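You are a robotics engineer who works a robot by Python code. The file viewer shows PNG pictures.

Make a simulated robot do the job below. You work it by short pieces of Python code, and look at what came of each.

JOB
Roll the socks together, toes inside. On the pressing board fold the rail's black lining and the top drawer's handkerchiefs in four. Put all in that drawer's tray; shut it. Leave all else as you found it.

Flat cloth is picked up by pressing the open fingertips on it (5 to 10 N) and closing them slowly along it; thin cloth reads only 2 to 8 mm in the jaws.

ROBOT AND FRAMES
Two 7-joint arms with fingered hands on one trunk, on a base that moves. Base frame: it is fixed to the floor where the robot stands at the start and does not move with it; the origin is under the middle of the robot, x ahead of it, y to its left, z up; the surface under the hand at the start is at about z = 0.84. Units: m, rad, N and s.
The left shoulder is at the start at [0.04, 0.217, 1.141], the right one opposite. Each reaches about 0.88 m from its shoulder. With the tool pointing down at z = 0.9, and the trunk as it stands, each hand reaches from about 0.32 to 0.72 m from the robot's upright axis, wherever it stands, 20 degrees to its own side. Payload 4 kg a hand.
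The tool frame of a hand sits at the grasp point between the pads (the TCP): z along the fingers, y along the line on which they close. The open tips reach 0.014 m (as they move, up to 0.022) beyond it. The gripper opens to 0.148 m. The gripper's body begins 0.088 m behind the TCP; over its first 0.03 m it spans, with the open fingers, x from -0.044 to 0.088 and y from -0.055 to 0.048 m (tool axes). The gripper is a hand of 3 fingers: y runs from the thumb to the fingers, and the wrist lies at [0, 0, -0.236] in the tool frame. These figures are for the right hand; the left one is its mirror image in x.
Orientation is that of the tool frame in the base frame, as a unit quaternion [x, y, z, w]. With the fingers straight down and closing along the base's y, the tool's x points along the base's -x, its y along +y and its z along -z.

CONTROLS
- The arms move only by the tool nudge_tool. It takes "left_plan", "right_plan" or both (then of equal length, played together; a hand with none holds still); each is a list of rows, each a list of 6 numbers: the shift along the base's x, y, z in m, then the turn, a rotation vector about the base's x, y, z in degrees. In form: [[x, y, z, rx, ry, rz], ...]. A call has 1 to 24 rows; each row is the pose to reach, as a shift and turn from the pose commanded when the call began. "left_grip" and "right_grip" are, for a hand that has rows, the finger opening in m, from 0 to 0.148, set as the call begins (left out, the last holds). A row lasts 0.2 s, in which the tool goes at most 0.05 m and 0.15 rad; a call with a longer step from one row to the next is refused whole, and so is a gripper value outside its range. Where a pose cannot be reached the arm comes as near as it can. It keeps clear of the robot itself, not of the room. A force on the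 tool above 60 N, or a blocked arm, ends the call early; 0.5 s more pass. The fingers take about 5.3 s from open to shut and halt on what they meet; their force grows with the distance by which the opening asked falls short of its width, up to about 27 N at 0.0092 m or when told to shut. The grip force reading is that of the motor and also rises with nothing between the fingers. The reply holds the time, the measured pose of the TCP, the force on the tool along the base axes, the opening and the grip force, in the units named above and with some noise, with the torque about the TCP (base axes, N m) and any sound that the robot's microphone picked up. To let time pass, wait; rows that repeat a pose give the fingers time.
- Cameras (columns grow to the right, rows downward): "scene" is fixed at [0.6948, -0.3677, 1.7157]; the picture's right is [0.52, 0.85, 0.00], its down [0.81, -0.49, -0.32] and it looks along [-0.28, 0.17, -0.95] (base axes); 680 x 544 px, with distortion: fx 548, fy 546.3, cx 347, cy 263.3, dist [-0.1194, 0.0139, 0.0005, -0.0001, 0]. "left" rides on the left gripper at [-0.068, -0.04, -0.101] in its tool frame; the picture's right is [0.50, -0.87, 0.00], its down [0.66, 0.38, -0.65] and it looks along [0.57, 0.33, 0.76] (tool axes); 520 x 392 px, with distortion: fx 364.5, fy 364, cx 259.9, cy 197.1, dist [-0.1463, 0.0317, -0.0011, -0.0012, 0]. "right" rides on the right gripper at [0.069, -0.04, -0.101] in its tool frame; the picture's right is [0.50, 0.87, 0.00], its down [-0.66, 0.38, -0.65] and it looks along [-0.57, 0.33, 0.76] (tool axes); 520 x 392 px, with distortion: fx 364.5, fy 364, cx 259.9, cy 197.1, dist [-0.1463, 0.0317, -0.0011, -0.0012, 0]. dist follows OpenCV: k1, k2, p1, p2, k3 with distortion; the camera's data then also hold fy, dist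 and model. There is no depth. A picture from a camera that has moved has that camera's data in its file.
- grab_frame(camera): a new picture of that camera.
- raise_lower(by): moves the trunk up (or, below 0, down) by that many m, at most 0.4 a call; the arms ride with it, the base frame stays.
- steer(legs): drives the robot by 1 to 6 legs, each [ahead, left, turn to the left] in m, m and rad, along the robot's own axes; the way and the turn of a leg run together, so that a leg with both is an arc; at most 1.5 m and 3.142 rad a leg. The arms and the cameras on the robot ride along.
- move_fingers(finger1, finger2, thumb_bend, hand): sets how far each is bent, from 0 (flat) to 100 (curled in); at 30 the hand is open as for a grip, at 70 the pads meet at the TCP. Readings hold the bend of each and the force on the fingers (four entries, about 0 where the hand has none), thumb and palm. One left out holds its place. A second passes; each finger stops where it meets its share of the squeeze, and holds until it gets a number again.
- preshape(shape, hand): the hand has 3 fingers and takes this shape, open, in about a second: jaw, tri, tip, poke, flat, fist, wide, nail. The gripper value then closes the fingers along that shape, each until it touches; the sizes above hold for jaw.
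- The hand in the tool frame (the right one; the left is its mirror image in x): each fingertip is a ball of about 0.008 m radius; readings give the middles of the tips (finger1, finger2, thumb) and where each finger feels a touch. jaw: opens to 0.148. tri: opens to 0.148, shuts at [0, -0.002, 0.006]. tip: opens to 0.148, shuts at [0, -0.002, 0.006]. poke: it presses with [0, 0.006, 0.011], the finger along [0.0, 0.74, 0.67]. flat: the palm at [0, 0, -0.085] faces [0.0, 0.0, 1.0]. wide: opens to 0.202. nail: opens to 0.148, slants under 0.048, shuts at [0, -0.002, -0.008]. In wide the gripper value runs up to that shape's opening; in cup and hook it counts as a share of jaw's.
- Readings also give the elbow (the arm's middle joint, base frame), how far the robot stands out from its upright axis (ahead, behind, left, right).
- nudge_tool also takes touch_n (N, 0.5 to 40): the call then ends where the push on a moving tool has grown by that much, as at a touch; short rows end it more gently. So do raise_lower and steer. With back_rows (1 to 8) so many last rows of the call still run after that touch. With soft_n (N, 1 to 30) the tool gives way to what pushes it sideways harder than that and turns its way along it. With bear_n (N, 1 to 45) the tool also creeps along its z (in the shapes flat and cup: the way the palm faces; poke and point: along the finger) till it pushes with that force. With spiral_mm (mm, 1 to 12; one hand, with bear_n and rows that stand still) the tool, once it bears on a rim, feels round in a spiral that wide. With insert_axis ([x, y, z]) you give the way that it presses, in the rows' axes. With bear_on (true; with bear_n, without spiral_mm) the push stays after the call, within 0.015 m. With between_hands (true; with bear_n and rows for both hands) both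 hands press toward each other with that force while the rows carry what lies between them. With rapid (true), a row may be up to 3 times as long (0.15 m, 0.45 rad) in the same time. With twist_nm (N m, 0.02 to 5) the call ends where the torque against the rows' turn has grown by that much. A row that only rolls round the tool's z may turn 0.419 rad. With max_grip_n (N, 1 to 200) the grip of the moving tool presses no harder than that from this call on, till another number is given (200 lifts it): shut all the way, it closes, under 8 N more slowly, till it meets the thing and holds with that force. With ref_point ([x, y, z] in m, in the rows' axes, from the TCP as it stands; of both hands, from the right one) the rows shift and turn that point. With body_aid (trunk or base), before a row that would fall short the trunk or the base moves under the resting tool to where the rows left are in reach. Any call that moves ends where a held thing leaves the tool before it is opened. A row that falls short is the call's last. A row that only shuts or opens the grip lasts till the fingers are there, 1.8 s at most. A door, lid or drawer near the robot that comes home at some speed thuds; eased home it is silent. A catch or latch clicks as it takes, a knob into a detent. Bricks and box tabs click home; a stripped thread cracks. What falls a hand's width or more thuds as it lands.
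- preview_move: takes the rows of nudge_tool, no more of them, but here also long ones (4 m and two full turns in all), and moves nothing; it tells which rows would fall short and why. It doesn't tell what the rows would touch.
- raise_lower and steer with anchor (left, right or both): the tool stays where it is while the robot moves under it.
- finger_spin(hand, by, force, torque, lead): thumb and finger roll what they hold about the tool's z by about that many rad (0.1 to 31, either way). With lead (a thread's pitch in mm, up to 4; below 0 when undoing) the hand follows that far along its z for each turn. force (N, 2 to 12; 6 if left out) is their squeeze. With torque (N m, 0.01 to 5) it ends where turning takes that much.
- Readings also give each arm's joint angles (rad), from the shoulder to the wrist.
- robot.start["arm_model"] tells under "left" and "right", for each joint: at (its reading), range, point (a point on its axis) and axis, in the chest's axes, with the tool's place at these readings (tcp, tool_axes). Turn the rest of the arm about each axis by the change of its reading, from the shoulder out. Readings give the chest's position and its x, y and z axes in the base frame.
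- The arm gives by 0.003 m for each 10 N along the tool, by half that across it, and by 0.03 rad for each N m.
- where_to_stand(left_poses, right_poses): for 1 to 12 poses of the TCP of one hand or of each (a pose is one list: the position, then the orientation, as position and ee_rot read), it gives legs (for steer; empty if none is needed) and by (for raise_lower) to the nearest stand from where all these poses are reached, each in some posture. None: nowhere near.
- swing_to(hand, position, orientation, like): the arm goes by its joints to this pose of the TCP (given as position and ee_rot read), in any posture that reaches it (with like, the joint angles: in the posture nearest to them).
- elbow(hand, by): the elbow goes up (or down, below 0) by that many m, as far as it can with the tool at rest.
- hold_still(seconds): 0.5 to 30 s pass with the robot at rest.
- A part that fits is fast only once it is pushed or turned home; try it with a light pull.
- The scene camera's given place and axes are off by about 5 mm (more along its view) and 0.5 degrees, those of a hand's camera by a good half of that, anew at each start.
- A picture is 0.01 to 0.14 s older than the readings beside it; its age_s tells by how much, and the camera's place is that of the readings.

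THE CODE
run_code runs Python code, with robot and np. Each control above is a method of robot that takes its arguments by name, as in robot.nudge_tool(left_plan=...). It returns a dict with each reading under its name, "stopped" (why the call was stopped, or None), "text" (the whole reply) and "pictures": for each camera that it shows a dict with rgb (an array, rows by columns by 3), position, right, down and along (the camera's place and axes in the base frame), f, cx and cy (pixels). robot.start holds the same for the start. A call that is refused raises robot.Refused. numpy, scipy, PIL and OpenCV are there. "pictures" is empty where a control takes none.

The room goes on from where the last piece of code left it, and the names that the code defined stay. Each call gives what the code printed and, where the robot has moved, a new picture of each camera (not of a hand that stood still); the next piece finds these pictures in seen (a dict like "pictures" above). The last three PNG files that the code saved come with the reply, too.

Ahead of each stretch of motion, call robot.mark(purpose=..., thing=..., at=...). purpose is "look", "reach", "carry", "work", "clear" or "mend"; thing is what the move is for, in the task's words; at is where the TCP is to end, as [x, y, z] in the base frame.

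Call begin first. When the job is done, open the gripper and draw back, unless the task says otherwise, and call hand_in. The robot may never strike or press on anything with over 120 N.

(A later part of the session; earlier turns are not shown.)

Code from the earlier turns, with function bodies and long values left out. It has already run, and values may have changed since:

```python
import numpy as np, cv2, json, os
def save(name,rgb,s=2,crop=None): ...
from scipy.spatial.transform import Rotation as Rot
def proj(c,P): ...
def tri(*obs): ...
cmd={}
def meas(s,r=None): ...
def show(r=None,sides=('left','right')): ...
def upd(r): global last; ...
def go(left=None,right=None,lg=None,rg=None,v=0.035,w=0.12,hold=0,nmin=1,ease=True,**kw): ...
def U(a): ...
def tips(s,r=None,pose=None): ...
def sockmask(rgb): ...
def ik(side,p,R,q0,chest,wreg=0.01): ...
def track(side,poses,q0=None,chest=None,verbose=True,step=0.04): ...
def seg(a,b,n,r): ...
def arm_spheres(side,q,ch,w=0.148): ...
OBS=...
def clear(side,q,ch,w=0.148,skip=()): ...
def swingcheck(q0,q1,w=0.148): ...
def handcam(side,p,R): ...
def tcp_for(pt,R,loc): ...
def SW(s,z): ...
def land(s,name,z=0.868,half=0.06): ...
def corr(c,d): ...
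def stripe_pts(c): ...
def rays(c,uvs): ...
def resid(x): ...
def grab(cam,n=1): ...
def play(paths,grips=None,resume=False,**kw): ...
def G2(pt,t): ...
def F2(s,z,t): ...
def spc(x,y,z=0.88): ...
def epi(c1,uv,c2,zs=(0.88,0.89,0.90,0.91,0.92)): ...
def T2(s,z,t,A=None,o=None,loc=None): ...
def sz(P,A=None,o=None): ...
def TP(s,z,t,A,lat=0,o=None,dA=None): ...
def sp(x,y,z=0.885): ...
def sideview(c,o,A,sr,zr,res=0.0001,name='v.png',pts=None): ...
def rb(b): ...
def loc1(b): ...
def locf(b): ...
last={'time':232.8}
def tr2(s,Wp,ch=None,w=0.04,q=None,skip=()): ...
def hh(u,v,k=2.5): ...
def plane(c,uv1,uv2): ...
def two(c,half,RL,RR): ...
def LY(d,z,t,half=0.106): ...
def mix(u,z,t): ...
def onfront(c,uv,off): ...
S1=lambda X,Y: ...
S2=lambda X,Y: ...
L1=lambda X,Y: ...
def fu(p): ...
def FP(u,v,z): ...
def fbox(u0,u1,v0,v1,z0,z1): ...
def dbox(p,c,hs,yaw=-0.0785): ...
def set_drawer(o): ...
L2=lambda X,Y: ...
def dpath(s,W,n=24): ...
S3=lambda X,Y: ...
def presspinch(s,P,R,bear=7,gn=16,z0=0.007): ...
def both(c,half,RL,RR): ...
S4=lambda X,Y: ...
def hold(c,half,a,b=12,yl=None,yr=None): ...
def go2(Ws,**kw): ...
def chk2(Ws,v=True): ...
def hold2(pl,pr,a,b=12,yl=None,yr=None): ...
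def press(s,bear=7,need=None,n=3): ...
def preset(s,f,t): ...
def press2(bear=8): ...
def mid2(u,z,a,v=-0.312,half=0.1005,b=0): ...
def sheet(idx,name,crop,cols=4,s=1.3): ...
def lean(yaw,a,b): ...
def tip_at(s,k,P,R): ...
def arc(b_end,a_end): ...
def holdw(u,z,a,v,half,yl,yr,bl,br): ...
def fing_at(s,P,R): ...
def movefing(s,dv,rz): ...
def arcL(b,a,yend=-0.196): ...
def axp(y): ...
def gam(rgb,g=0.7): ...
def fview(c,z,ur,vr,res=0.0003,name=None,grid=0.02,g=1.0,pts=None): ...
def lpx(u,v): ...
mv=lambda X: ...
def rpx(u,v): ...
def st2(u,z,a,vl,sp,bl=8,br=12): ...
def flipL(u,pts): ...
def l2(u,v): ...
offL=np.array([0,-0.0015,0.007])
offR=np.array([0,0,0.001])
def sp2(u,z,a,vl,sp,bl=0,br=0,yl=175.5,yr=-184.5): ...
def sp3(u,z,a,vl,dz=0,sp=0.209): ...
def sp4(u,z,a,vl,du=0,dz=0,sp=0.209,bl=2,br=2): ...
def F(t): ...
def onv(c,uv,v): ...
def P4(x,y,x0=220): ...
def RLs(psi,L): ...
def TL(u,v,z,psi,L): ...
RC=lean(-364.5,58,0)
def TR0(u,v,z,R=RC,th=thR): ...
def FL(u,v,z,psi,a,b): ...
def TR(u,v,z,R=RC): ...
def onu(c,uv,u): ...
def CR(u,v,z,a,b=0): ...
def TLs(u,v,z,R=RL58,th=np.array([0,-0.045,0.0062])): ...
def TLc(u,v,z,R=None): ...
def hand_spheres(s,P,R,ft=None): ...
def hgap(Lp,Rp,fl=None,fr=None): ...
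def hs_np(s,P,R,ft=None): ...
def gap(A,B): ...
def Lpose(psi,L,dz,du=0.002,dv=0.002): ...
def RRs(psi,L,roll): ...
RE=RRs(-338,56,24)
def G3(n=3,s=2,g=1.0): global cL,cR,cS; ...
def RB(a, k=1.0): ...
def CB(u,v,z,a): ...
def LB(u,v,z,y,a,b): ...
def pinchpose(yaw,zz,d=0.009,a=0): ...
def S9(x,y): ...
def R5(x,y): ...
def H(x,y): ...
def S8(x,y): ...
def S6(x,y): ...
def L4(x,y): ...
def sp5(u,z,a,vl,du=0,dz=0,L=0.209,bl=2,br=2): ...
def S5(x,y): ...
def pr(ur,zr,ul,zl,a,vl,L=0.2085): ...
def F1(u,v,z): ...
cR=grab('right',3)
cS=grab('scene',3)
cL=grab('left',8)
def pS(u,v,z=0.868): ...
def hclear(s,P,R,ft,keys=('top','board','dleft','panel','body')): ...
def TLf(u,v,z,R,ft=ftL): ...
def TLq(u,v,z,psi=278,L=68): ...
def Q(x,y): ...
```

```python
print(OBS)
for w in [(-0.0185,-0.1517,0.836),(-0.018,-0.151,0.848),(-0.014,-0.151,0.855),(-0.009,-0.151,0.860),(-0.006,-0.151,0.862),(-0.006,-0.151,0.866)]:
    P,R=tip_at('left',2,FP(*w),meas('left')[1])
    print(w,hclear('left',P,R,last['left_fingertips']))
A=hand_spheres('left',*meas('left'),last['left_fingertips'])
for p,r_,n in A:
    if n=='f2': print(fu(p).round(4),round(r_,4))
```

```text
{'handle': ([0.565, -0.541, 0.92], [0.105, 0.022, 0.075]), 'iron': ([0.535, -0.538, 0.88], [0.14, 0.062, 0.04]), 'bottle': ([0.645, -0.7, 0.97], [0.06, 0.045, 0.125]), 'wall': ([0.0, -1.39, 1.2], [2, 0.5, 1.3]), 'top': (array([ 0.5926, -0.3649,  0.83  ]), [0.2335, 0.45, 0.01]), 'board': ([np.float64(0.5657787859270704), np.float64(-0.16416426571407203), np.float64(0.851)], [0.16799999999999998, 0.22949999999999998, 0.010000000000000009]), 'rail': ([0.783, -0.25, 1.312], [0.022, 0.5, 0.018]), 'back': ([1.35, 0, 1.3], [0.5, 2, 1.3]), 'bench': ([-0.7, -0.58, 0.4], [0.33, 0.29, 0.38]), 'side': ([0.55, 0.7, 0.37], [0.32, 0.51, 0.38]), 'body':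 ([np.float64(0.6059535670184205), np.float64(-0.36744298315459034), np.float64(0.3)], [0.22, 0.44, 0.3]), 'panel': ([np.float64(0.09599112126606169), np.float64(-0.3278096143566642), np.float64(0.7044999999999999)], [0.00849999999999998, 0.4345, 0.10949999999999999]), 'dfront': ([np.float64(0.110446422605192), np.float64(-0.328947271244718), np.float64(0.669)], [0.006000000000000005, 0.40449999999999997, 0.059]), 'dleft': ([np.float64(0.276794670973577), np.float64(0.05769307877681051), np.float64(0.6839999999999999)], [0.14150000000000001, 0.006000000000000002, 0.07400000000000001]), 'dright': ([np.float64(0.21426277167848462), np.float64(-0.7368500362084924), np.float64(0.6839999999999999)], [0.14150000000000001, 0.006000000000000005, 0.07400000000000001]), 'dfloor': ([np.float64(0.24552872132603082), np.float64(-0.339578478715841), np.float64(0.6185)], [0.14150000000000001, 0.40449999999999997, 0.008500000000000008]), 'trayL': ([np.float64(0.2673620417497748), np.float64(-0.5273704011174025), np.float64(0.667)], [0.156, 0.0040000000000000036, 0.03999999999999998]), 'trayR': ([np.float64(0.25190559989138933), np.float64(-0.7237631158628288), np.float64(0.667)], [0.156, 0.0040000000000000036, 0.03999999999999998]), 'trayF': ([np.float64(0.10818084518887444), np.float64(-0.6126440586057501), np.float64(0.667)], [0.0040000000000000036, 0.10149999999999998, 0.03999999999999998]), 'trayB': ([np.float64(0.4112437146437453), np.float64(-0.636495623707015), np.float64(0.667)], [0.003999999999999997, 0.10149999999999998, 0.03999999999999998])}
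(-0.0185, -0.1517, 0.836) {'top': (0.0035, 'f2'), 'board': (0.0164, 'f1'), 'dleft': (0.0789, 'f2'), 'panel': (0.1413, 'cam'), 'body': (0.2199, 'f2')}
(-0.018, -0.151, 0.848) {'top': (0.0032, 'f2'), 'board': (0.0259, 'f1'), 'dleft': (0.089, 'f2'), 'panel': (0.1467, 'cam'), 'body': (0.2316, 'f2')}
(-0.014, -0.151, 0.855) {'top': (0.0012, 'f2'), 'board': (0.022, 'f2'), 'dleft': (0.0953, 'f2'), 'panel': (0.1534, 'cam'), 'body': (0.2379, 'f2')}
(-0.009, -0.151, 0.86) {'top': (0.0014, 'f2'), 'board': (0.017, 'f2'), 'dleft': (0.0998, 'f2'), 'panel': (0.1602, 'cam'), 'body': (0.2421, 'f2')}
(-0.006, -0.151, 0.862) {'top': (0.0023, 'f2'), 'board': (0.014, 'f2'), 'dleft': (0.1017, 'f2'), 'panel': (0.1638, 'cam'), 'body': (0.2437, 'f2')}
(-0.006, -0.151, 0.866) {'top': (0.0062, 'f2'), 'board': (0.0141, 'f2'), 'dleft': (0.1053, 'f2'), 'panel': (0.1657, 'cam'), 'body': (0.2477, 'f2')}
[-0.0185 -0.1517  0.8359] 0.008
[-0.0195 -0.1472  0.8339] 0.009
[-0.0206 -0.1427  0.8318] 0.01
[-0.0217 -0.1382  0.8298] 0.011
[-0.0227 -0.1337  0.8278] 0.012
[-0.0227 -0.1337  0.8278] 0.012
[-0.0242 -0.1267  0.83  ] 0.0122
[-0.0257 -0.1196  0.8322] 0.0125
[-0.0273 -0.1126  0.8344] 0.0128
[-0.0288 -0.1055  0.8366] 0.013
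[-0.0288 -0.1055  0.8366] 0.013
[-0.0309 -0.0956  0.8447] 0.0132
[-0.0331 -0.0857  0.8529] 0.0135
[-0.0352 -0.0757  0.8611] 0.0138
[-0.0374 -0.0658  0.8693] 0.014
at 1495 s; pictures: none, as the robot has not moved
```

```python
robot.mark(purpose='reach',thing='red handkerchief',at=list(map(float,FP(-0.009,-0.158,0.90))))
go(left=[TLq(-0.018,-0.151,0.851),TLq(-0.0155,-0.150,0.858),TLq(-0.011,-0.149,0.863)],v=0.008,resume=True)
print(last['left_bend'],[fu(p).round(4) for p in tips('left')], last['left_finger forces'])
show(sides=('left',))
G3()
fview(cS,0.87,(-0.06,0.13),(-0.29,-0.09),0.00025,'f.png',0.02,pts=tips('left'))
save('s.png',cS['rgb'],5,(330,140,490,280))
```

```text
[66.0, 66.0, 54.0] [array([-0.0216, -0.1691,  0.9045]), array([ 0.005 , -0.1632,  0.9048]), array([-0.0111, -0.1494,  0.863 ])] [0.0, 0.1, 0.1, 0.0, 0.0, 0.1]
t 1496.1 stopped None
left p [ 0.3798 -0.0566  0.9003] z [ 0.12 -0.92 -0.38] y [ 0.05 -0.37  0.93] F [2.6, 2.1, 0.0] w 0.0324 gf 0.0 ff [0.0, 0.1, 0.1, 0.0, 0.0, 0.1] 
    q [0.576, 0.846, -0.773, 1.758, -1.442, 0.967, 1.777] elb [0.12, 0.324, 0.9931]
at 1496 s; pictures: scene, left, r.png, f.png, s.png
```

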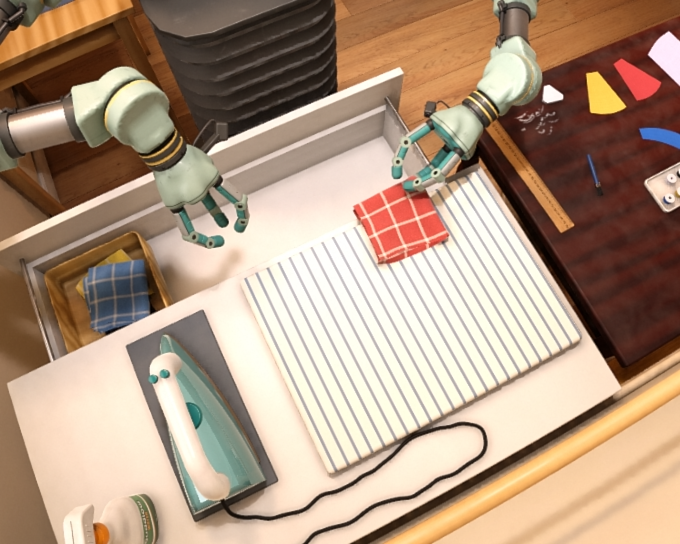

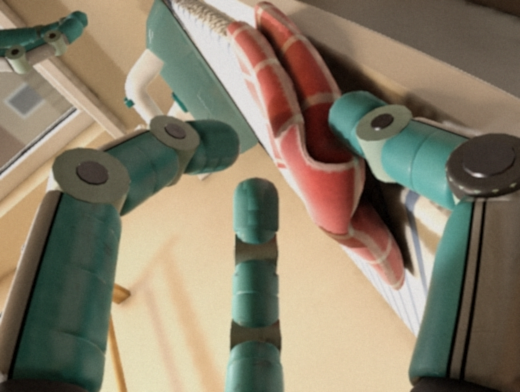

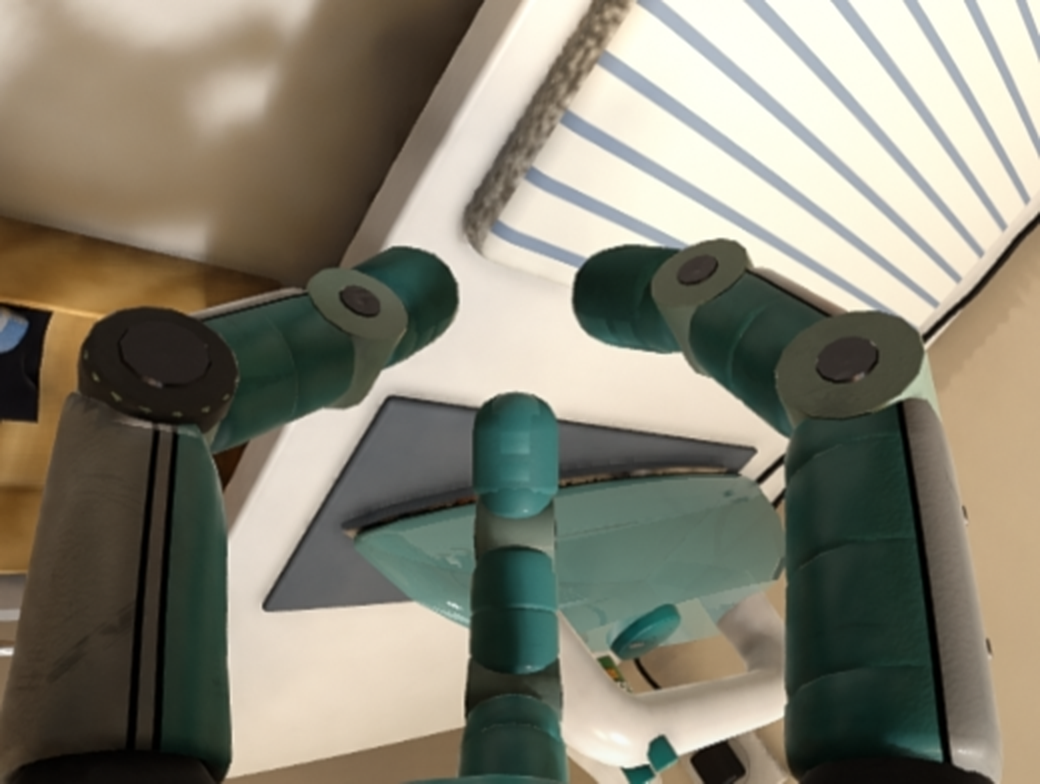

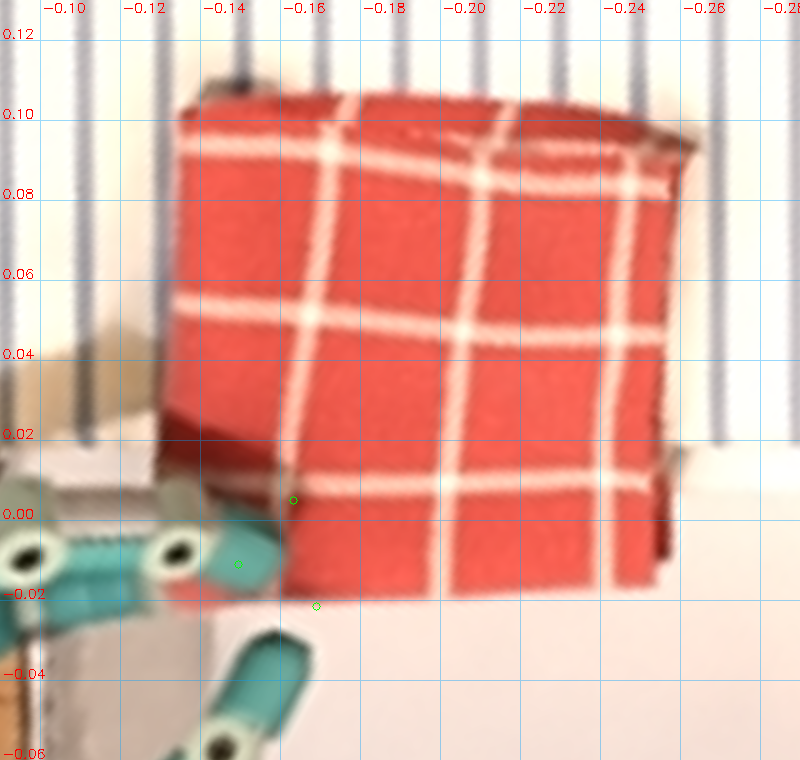

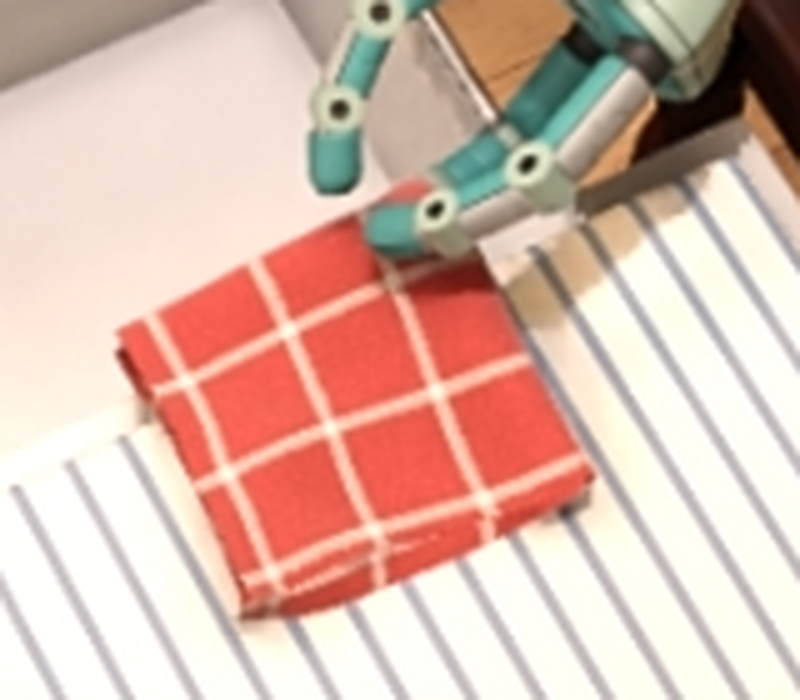

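```python
save('l.png',gam(cL['rgb'],0.8),4,(190,0,470,300))
print(fu(cL['position']))
for w in [(-0.011,-0.1494,0.863),(-0.011,-0.1494,0.871),(-0.019,-0.1494,0.871),(-0.02,-0.135,0.875)]:
    p=proj(cL,FP(*w))[0]; print(w,((p[0]-190+0.375)*4,(p[1]+0.375)*4))
```

```text
[-0.0984 -0.0647  0.8999]
(-0.011, -0.1494, 0.863) (np.float64(646.2768411788302), np.float64(493.7317162890519))
(-0.011, -0.1494, 0.871) (np.float64(571.4347807189761), np.float64(549.5977729091488))
(-0.019, -0.1494, 0.871) (np.float64(543.2674754861769), np.float64(483.74665522816684))
(-0.02, -0.135, 0.875) (np.float64(604.0028327733608), np.float64(595.4460360523622))
at 1496 s; pictures: l.png
```

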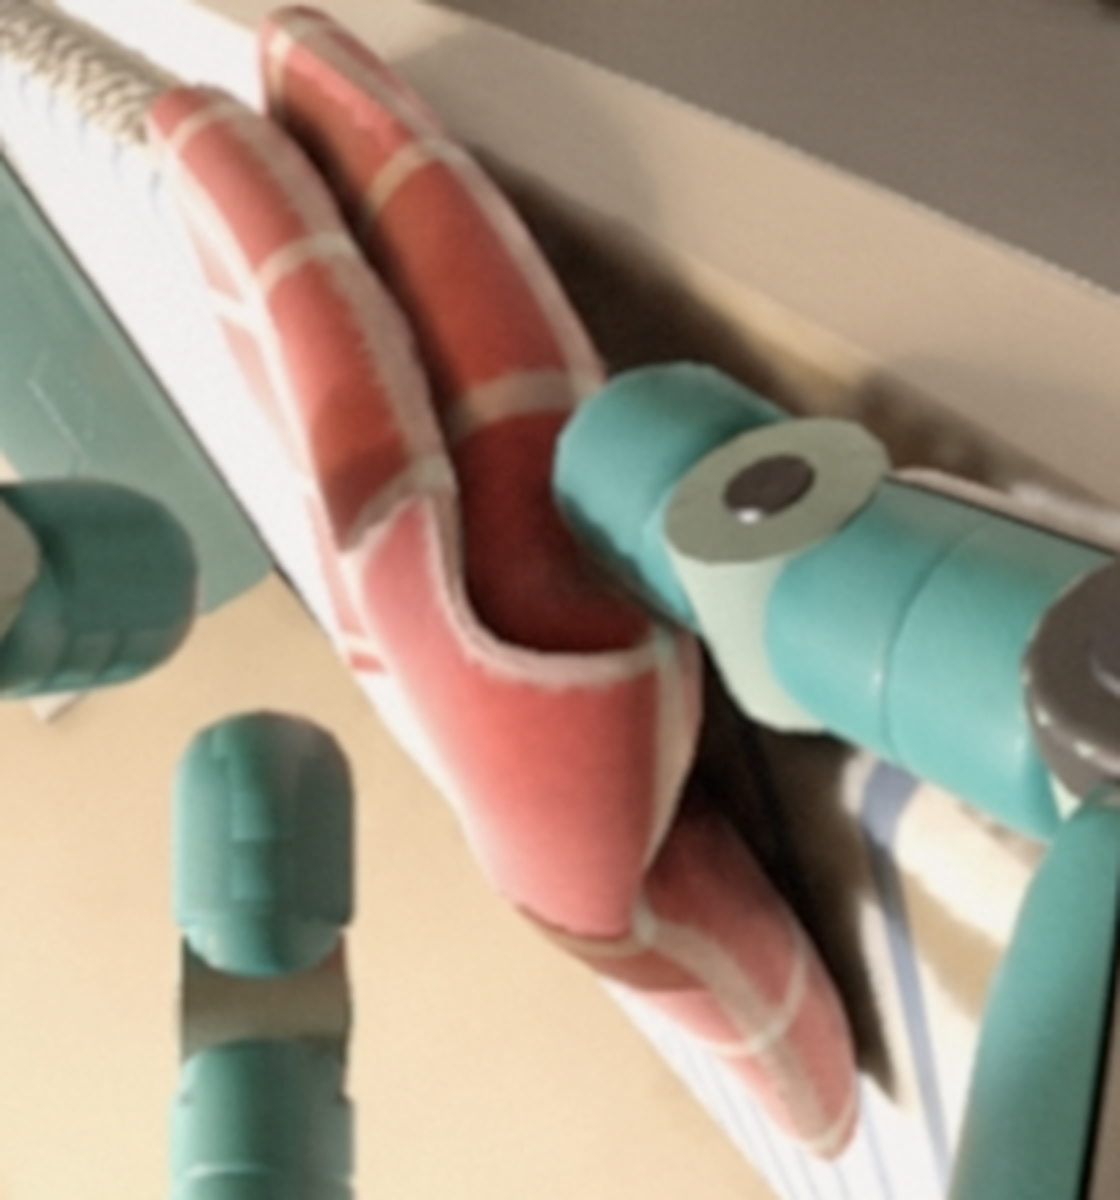

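```python
p0,R0=cmd['left']; f0=fu(p0); print(f0)
robot.mark(purpose='reach',thing='red handkerchief',at=list(map(float,FP(f0[0]+0.001,f0[1]+0.011,f0[2]-0.017))))
W=[(FP(f0[0]+0.0005,f0[1]+0.006,f0[2]-0.006),R0),(FP(f0[0]+0.001,f0[1]+0.011,f0[2]-0.012),R0)]
go(left=W,lg=0.0,v=0.003,hold=5,ease=False,max_grip_n=14,resume=True)
print(last['left_bend'],[fu(p).round(4) for p in tips('left')], last['left_finger forces'])
show(sides=('left',))
G3()
save('l.png',gam(cL['rgb'],0.8),4,(150,0,430,300))
fview(cS,0.87,(-0.06,0.13),(-0.29,-0.09),0.00025,'f.png',0.02,pts=tips('left'))
save('s.png',cS['rgb'],5,(330,140,490,280))
```

```text
[-0.0094 -0.1589  0.9073]
[70.0, 70.0, 68.0] [array([-0.0124, -0.1571,  0.8877]), array([-0.0021, -0.1544,  0.888 ]), array([-0.0087, -0.1478,  0.8752])] [0.0, 0.0, 0.0, 0.0, 0.0, 0.0]
t 1498.3 stopped None
left p [ 0.3816 -0.0455  0.8886] z [ 0.13 -0.92 -0.38] y [ 0.05 -0.37  0.93] F [1.1, 0.5, 0.9] w 0.0 gf 14.0 ff [0.0, 0.0, 0.0, 0.0, 0.0, 0.0] 
    q [0.555, 0.852, -0.763, 1.716, -1.41, 0.988, 1.702] elb [0.116, 0.325, 0.991]
at 1498 s; pictures: scene, left, l.png, f.png, s.png
```

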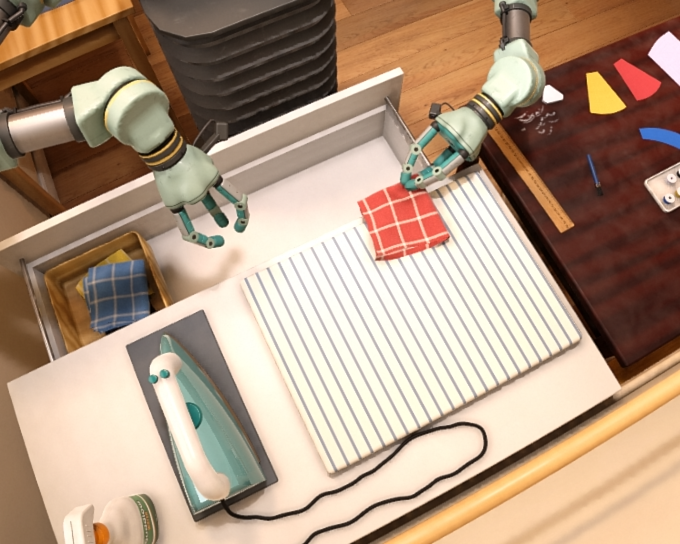

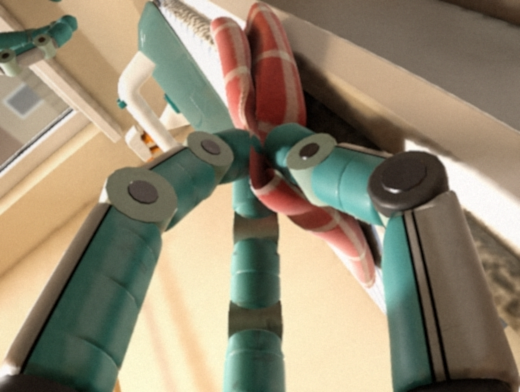

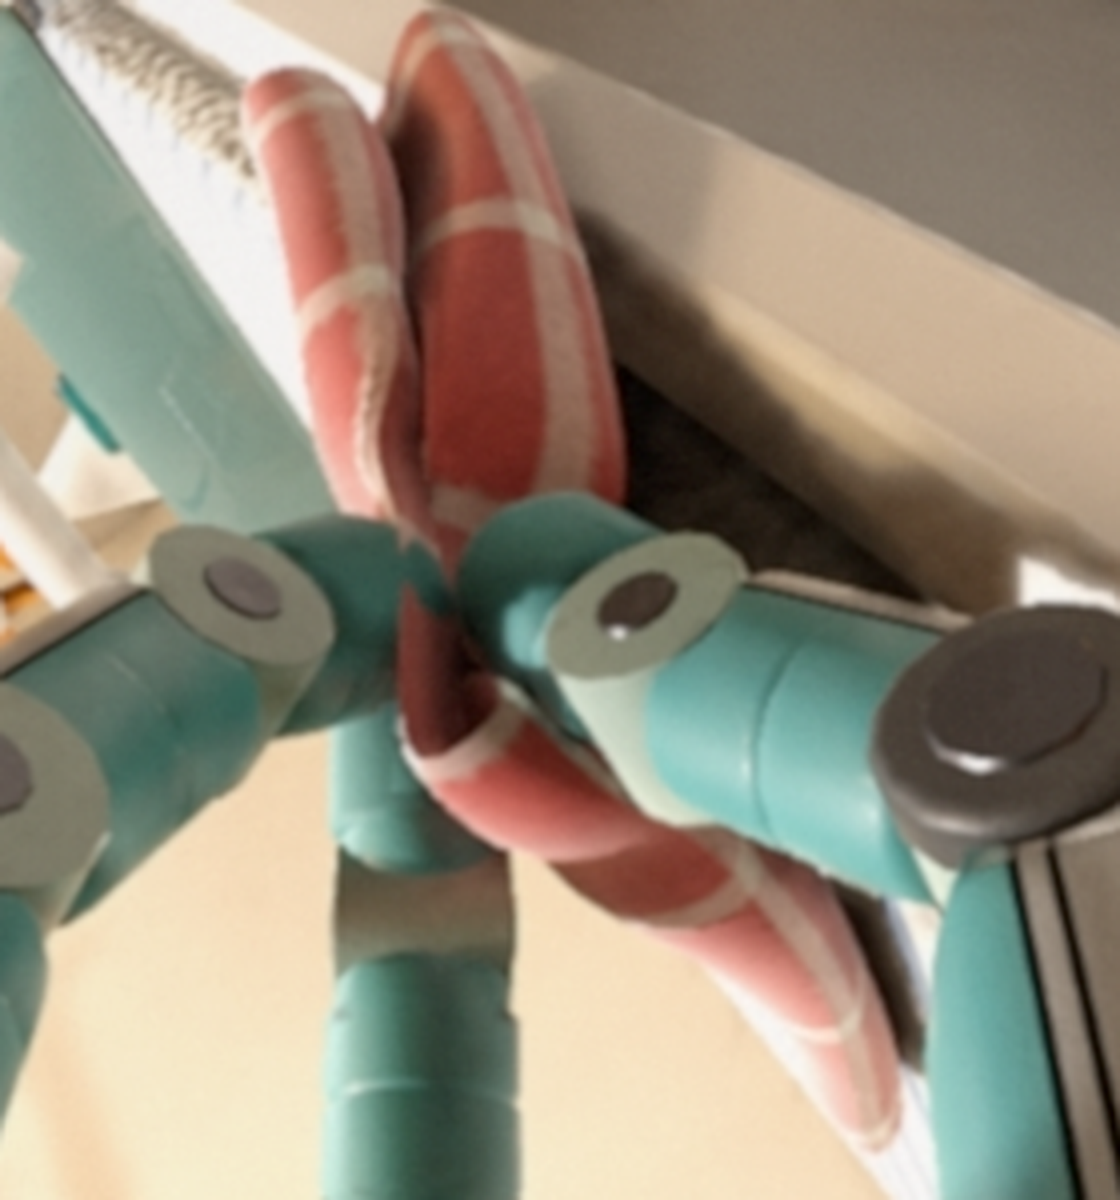

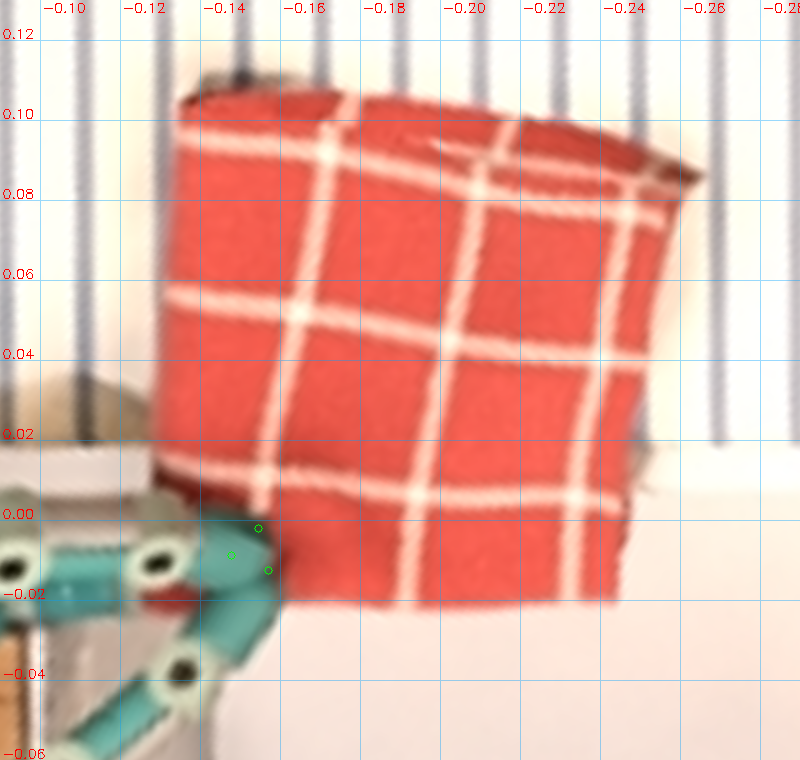

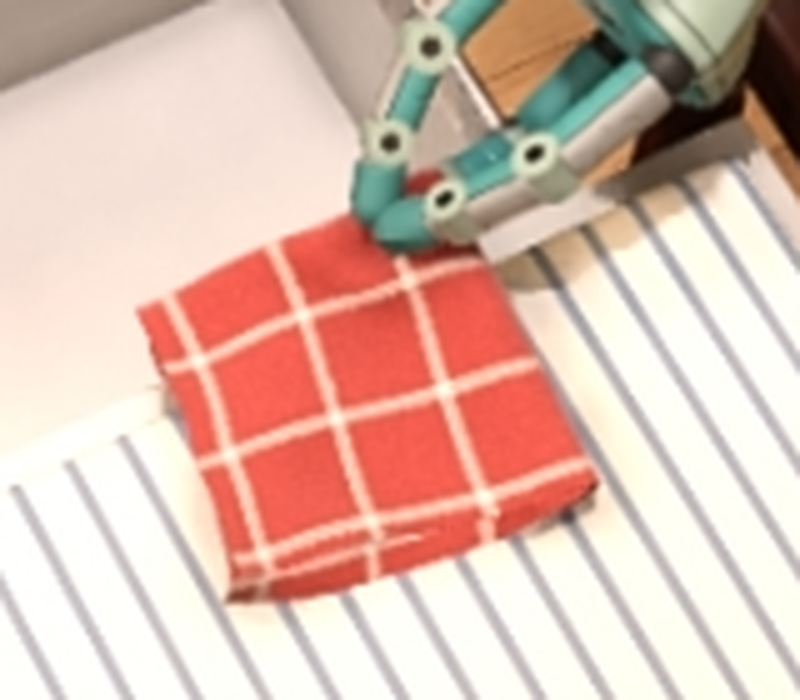

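```python
def fd(vv): return (fu(FP(0,0,0)+np.array(vv))-fu(FP(0,0,0))).round(3)
for nm,R in [('RE',RE),('std',lean(-364.5,58,0)),('RC',RC)]:
    M=R.as_matrix(); print(nm,'x',fd(M[:,0]),'y',fd(M[:,1]),'z',fd(M[:,2]))
print(last['right_bend'],last['right_fingertips'])
# tips for preset(66,42) from left mirror data
ftR=[[0.0135,0.0079,0.0078],[-0.0135,0.0079,0.0078],[0,-0.0595,0.0095]]
print(last['left_fingertips'])
import re
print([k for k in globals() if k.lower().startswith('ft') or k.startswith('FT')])
```

```text
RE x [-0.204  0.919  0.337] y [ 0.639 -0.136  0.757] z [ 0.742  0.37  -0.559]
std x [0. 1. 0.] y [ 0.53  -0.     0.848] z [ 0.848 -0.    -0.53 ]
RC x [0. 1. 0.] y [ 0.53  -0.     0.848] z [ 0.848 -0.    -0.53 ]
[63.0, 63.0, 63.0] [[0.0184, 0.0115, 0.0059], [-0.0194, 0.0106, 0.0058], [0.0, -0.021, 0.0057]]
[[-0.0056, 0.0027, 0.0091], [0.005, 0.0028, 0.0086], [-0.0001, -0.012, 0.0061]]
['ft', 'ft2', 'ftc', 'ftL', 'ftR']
at 1498 s; pictures: none, as the robot has not moved
```

```python
RLc=cmd['left'][1]
WL=[TLq(-0.009,-0.149,0.895),TLq(-0.009,-0.150,0.912)]
WR=[(FP(-0.04,-0.36,0.945),Rot.from_rotvec(0.5*(RE*cmd['right'][1].inv()).as_rotvec())*cmd['right'][1]),(FP(-0.035,-0.245,0.918),RE)]
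print(chk2(list(zip(WL,WR))))
ftp=[[0.0135,0.008,0.006],[-0.0135,0.008,0.006],[0,-0.056,0.008]]
for w in WR: print(hclear('right',*w,ftp), gap(hs_np('left',*WL[1]),hs_np('right',*w,ftp)))
tr2('right',[WR[0],WR[1],(FP(0.0,-0.215,0.90),RE),(FP(0.02,-0.205,0.895),RE)],w=0,skip=('board',))
```

```text
[ 0.38 -0.05  0.92] err 0.000 0.0 q [ 0.6   0.86 -0.76  1.76 -1.43  0.98  1.79] elb [0.12 0.33 1.  ] wr [0.35 0.17 1.  ]
       [('top', 0.039), ('dleft', 0.126), ('panel', 0.171)]
[ 0.38 -0.05  0.93] err 0.000 0.0 q [ 0.62  0.88 -0.76  1.79 -1.44  0.99  1.84] elb [0.13 0.33 1.01] wr [0.35 0.17 1.02]
       [('top', 0.055), ('dleft', 0.143), ('panel', 0.18)]
[ 0.33 -0.26  0.94] err 0.000 0.0 q [ 1.39  0.7  -1.69  2.43  1.06 -1.63  2.27] elb [ 0.18 -0.59  1.14] wr [ 0.18 -0.31  1.12]
       [('top', 0.093), ('iron', 0.174), ('panel', 0.201)]
[ 0.35 -0.14  0.92] err 0.000 0.0 q [ 1.17  0.39 -1.72  2.29  0.68 -1.81  2.47] elb [ 0.22 -0.49  1.06] wr [ 0.17 -0.21  1.05]
       [('top', 0.065), ('iron', 0.147), ('panel', 0.157)]
every row is in reach
left fingertips at the last pose, as now bent (base frame): [[0.378, -0.058, 0.925], [0.388, -0.056, 0.925], [0.382, -0.05, 0.912]]
right fingertips at the last pose, as now bent (base frame): [[0.357, -0.125, 0.928], [0.362, -0.159, 0.916], [0.339, -0.136, 0.898]]
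True
{'top': (0.0879, 'f2'), 'board': (0.0845, 'f1'), 'dleft': (0.3234, 'f2'), 'panel': (0.1778, 'f2'), 'body': (0.3115, 'f2')} (0.1601, 'f0', 'f0')
{'top': (0.0577, 'f2'), 'board': (0.0594, 'f1'), 'dleft': (0.201, 'f2'), 'panel': (0.1642, 'f2'), 'body': (0.2761, 'f2')} (0.0474, 'f0', 'f0')
[ 0.33 -0.26  0.94] err 0.000 0.0 q [ 1.39  0.7  -1.69  2.43  1.06 -1.63  2.27] elb [ 0.18 -0.59  1.14] wr [ 0.18 -0.31  1.12]
       [('top', 0.093), ('iron', 0.174), ('panel', 0.201)]
[ 0.35 -0.14  0.92] err 0.000 0.0 q [ 1.17  0.39 -1.72  2.29  0.68 -1.81  2.47] elb [ 0.22 -0.49  1.06] wr [ 0.17 -0.21  1.05]
       [('top', 0.065), ('iron', 0.147), ('panel', 0.157)]
[ 0.39 -0.11  0.9 ] err 0.000 0.0 q [ 1.18  0.32 -1.73  2.11  0.63 -1.65  2.41] elb [ 0.23 -0.46  1.06] wr [ 0.2  -0.19  1.03]
       [('top', 0.042), ('iron', 0.141), ('panel', 0.15)]
[ 0.41 -0.11  0.9 ] err 0.000 0.0 q [ 1.2   0.29 -1.74  2.02  0.61 -1.56  2.37] elb [ 0.23 -0.46  1.06] wr [ 0.22 -0.18  1.03]
       [('top', 0.037), ('iron', 0.141), ('panel', 0.154)]
at 1498 s; pictures: scene
```

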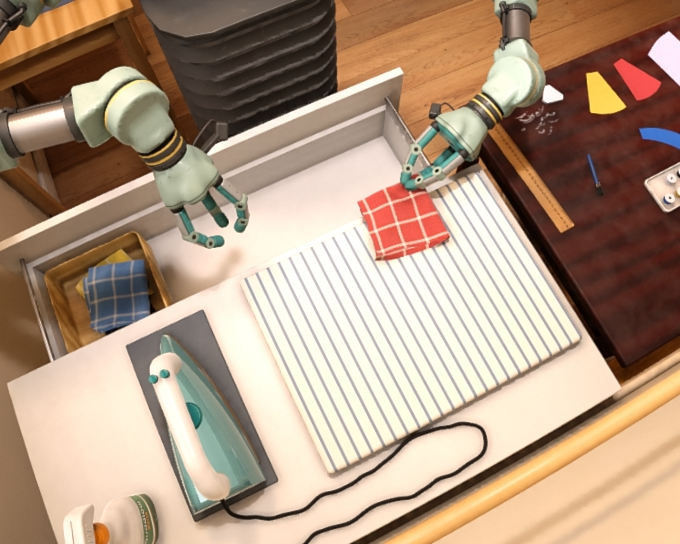

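```python
robot.mark(purpose='reach',thing='red handkerchief',at=list(map(float,WR[1][0])))
go2(list(zip(WL,WR)),v=0.03)
preset('right',66,45)
show()
print('L',[fu(p).round(4) for p in tips('left')]); print('R',[fu(p).round(4) for p in tips('right')])
G3(g=0.8)
save('s.png',cS['rgb'],5,(300,120,490,280))
```

```text
right [66.0, 66.0, 45.0] [[0.0126, 0.0083, 0.0051], [-0.0144, 0.008, 0.0061], [-0.0001, -0.0542, 0.0062]]
t 1502.6 stopped None
left p [ 0.3813 -0.0478  0.9261] z [ 0.12 -0.92 -0.37] y [ 0.05 -0.37  0.93] F [1.8, 0.1, 0.1] w 0.0 gf 14.2 ff [0.0, 0.0, 0.1, 0.1, 0.0, 0.0] 
    q [0.614, 0.885, -0.759, 1.799, -1.435, 0.986, 1.829] elb [0.123, 0.334, 1.005]
right p [ 0.3474 -0.1408  0.9172] z [ 0.77  0.31 -0.56] y [ 0.63 -0.18  0.75] F [0.7, -1.1, 2.5] w 0.0479 gf 0.1 ff [0.0, 0.0, 0.0, 0.0, 0.1, 0.0] 
    q [1.199, 0.379, -1.744, 2.313, 0.714, -1.836, 2.515] elb [0.222, -0.487, 1.062]
L [array([-0.0125, -0.1594,  0.9252]), array([-0.0023, -0.1567,  0.9255]), array([-0.0089, -0.1501,  0.9127])]
R [array([-0.029 , -0.232 ,  0.9248]), array([-0.023 , -0.2564,  0.915 ]), array([-0.0657, -0.235 ,  0.8727])]
at 1503 s; pictures: scene, right, left, l.png, r.png, s.png
```

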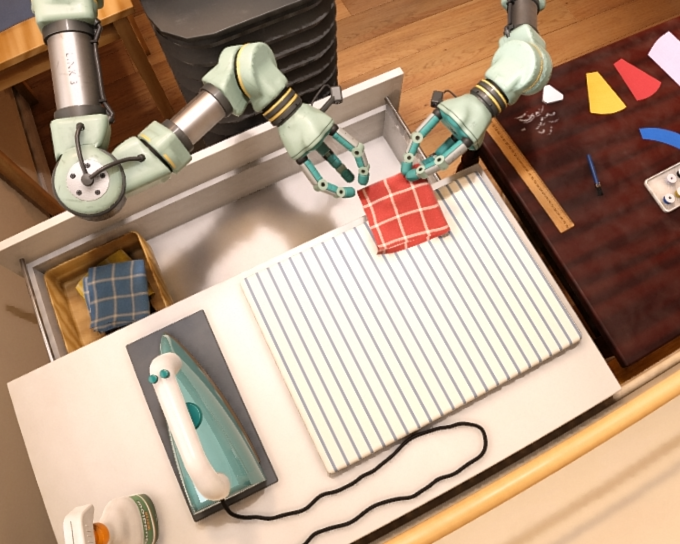

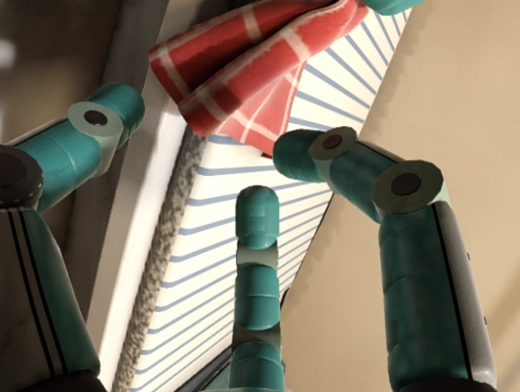

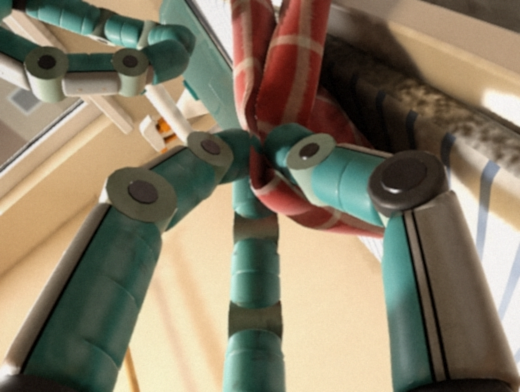

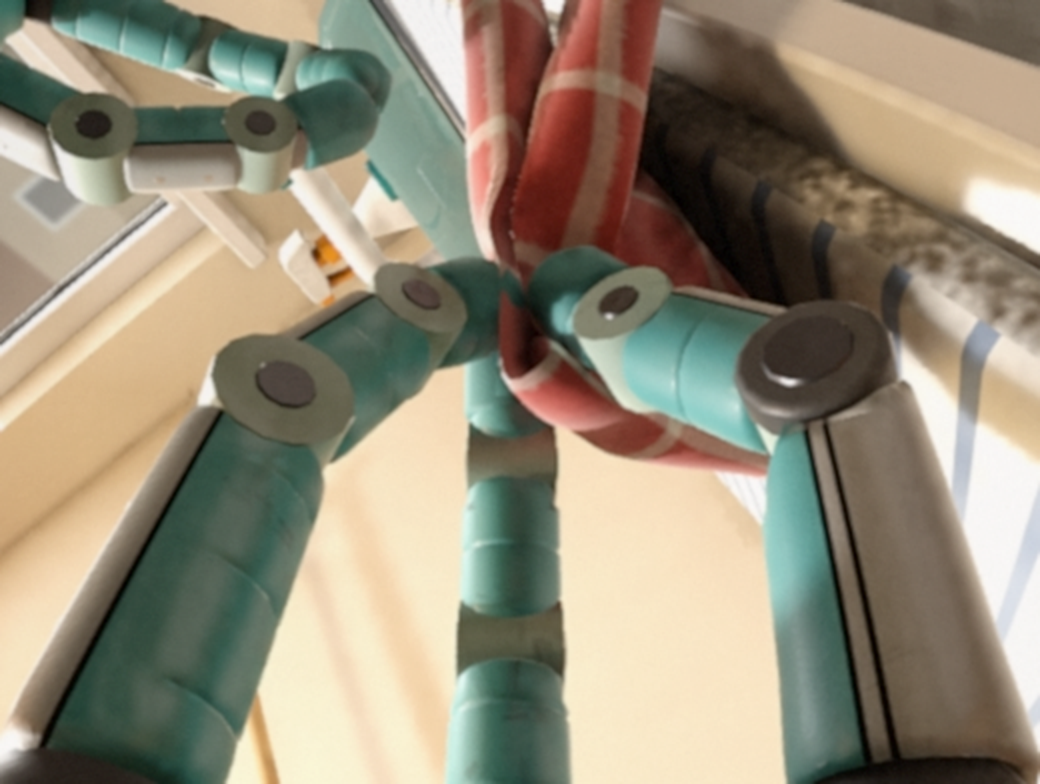

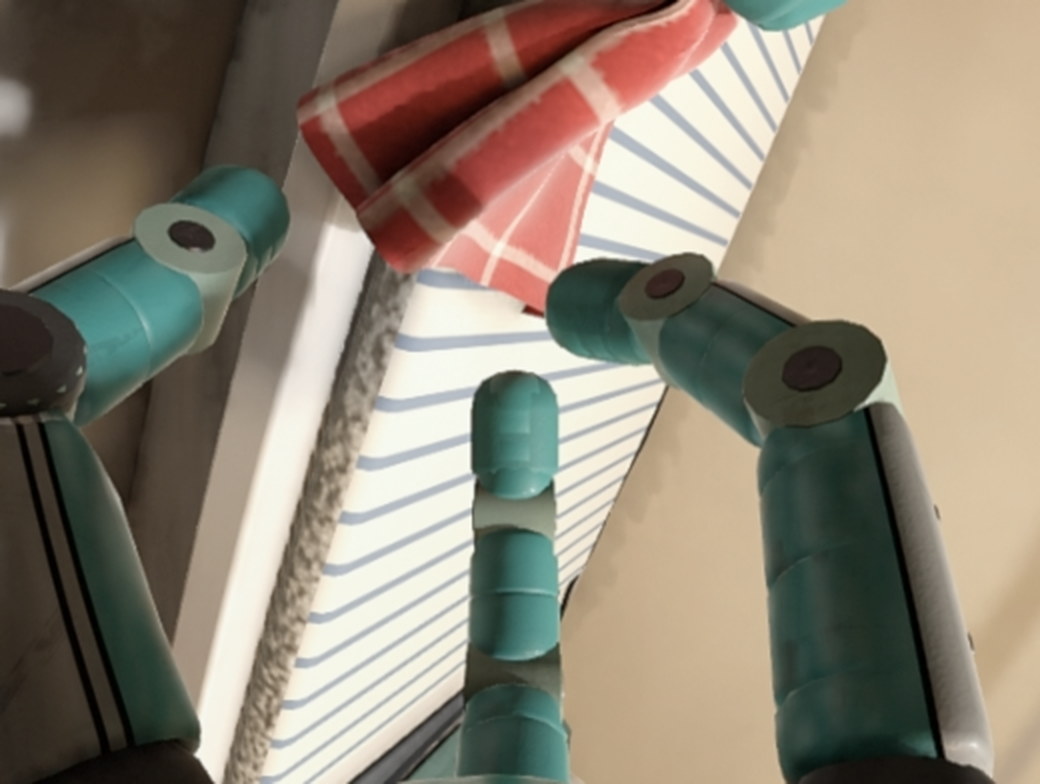

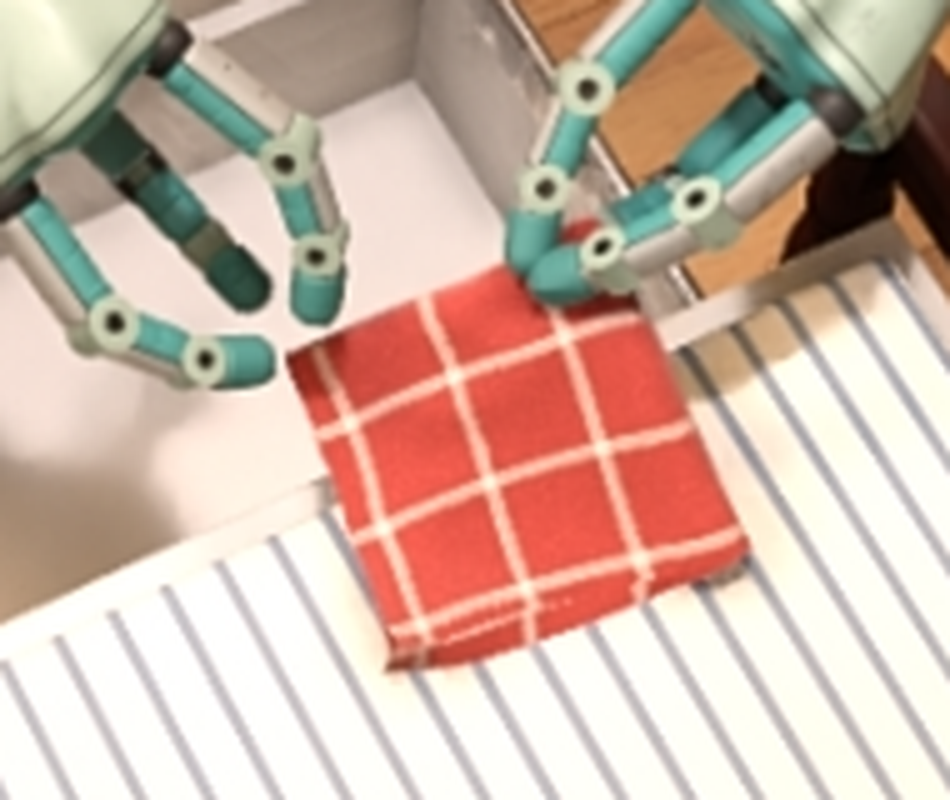

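```python
def S5(x,y): return (300+x/5-0.4,120+y/5-0.4)
for nm,obs in [('b2',[(cR,H(494,17)),(cL,H(612,84))]),('t2',[(cR,H(572,63)),(cL,H(497,124))]),('t2s',[(cR,H(572,63)),(cS,S5(424,297))]),('t3',[(cR,H(403,186)),(cS,S5(318,348))])]:
    p,e=tri(*obs); print(nm,fu(p).round(4),e)
print('b3',[onv(cR,H(322,100),v).round(4) for v in (-0.215,-0.222,-0.23)])
print('bend',[onv(cR,H(300,115),v).round(4) for v in (-0.222,-0.23,-0.238)])
print('bottom lowest at mid',[onv(cL,H(648,105),v).round(4) for v in (-0.185,-0.19,-0.195)])
print(fu(cR['position']),fu(cL['position']))
fview(cS,0.885,(-0.06,0.13),(-0.29,-0.09),0.00025,'f.png',0.02,pts=list(tips('left'))+list(tips('right')))
```

```text
b2 [-0.019  -0.184   0.8766] [0.0004, 0.0004]
t2 [-0.0239 -0.1894  0.9002] [0.0004, 0.0004]
t2s [-0.0242 -0.1903  0.9006] [0.0008, 0.0008]
t3 [-0.0324 -0.2241  0.8784] [0.0015, 0.0015]
b3 [array([ 0.4058, -0.215 ,  0.422 ]), array([ 1.4931, -0.222 , -0.6428]), array([ 2.7357, -0.23  , -1.8596])]
bend [array([ 0.0835, -0.222 ,  0.7278]), array([ 0.2623, -0.23  ,  0.5454]), array([ 0.4411, -0.238 ,  0.3629])]
bottom lowest at mid [array([-0.0093, -0.185 ,  0.8701]), array([-0.0059, -0.19  ,  0.868 ]), array([-0.0025, -0.195 ,  0.8658])]
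[-0.1534 -0.2114  0.9696] [-0.0975 -0.0559  0.9256]
at 1503 s; pictures: f.png
```

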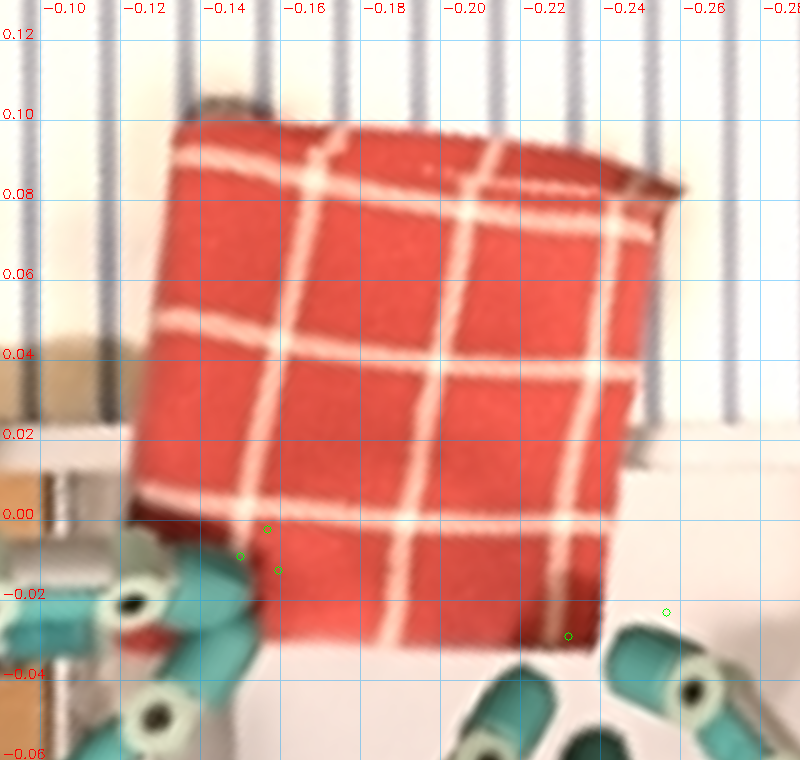

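```python
ft40=[[0.0126,0.0083,0.0051],[-0.0144,0.008,0.0061],[0,-0.0635,0.0062]]
def TRf(u,v,z,ft=ft40,R=RE): return (FP(u,v,z)+offR-R.apply(ft[2]),R)
WL2=TLq(-0.008,-0.151,0.924)
Lm=(WL2[0]-offL,WL2[1])
T=[(-0.058,-0.215,0.862),(-0.036,-0.197,0.852),(-0.015,-0.190,0.853),(0.002,-0.187,0.854)]
for t in T:
    w=TRf(*t); wm=(w[0]-offR,w[1]); print(t,fu(w[0]).round(4),hclear('right',*wm,ft40,keys=('top','board','panel')),gap(hs_np('left',*Lm),hs_np('right',*wm,ft40)))
ftc2=[[0.0056,0.003,0.009],[-0.0056,0.003,0.009],[0,-0.012,0.006]]
for p in [(0.02,-0.198,0.895),(0.018,-0.198,0.90),(0.015,-0.20,0.90)]:
    print(p,hclear('right',FP(*p),RE,ftc2,keys=('top','board')),gap(hs_np('left',*Lm),hs_np('right',FP(*p),RE,ftc2)))
print(chk2([(WL2,TRf(*t)) for t in T],v=False))
```

```text
(-0.058, -0.215, 0.862) [-0.022  -0.2259  0.9146] {'top': (0.0475, 'f2'), 'board': (0.0484, 'f1'), 'panel': (0.1691, 'cam')} (0.0267, 'f0', 'f0')
(-0.036, -0.197, 0.852) [-0.     -0.2079  0.9046] {'top': (0.0234, 'f2'), 'board': (0.0325, 'f1'), 'panel': (0.1759, 'cam')} (0.0078, 'f0', 'f0')
(-0.015, -0.19, 0.853) [ 0.021  -0.2009  0.9056] {'top': (0.0073, 'f2'), 'board': (0.023, 'f2'), 'panel': (0.1918, 'cam')} (0.0064, 'f1', 'f0')
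(0.002, -0.187, 0.854) [ 0.038  -0.1979  0.9066] {'top': (0.0032, 'f2'), 'board': (0.006, 'f2'), 'panel': (0.2044, 'body')} (0.0108, 'f1', 'f0')
(0.02, -0.198, 0.895) {'top': (0.0251, 'f2'), 'board': (0.0113, 'f2')} (0.0039, 'f0', 'f0')
(0.018, -0.198, 0.9) {'top': (0.0301, 'f2'), 'board': (0.0167, 'f2')} (0.0047, 'f1', 'f0')
(0.015, -0.2, 0.9) {'top': (0.0302, 'f2'), 'board': (0.018, 'f2')} (0.0057, 'f0', 'f0')
every row is in reach
left fingertips at the last pose, as now bent (base frame): [[0.379, -0.059, 0.937], [0.388, -0.058, 0.937], [0.383, -0.051, 0.924]]
right fingertips at the last pose, as now bent (base frame): [[0.432, -0.088, 0.913], [0.435, -0.113, 0.904], [0.395, -0.089, 0.862]]
True
at 1503 s; pictures: scene
```

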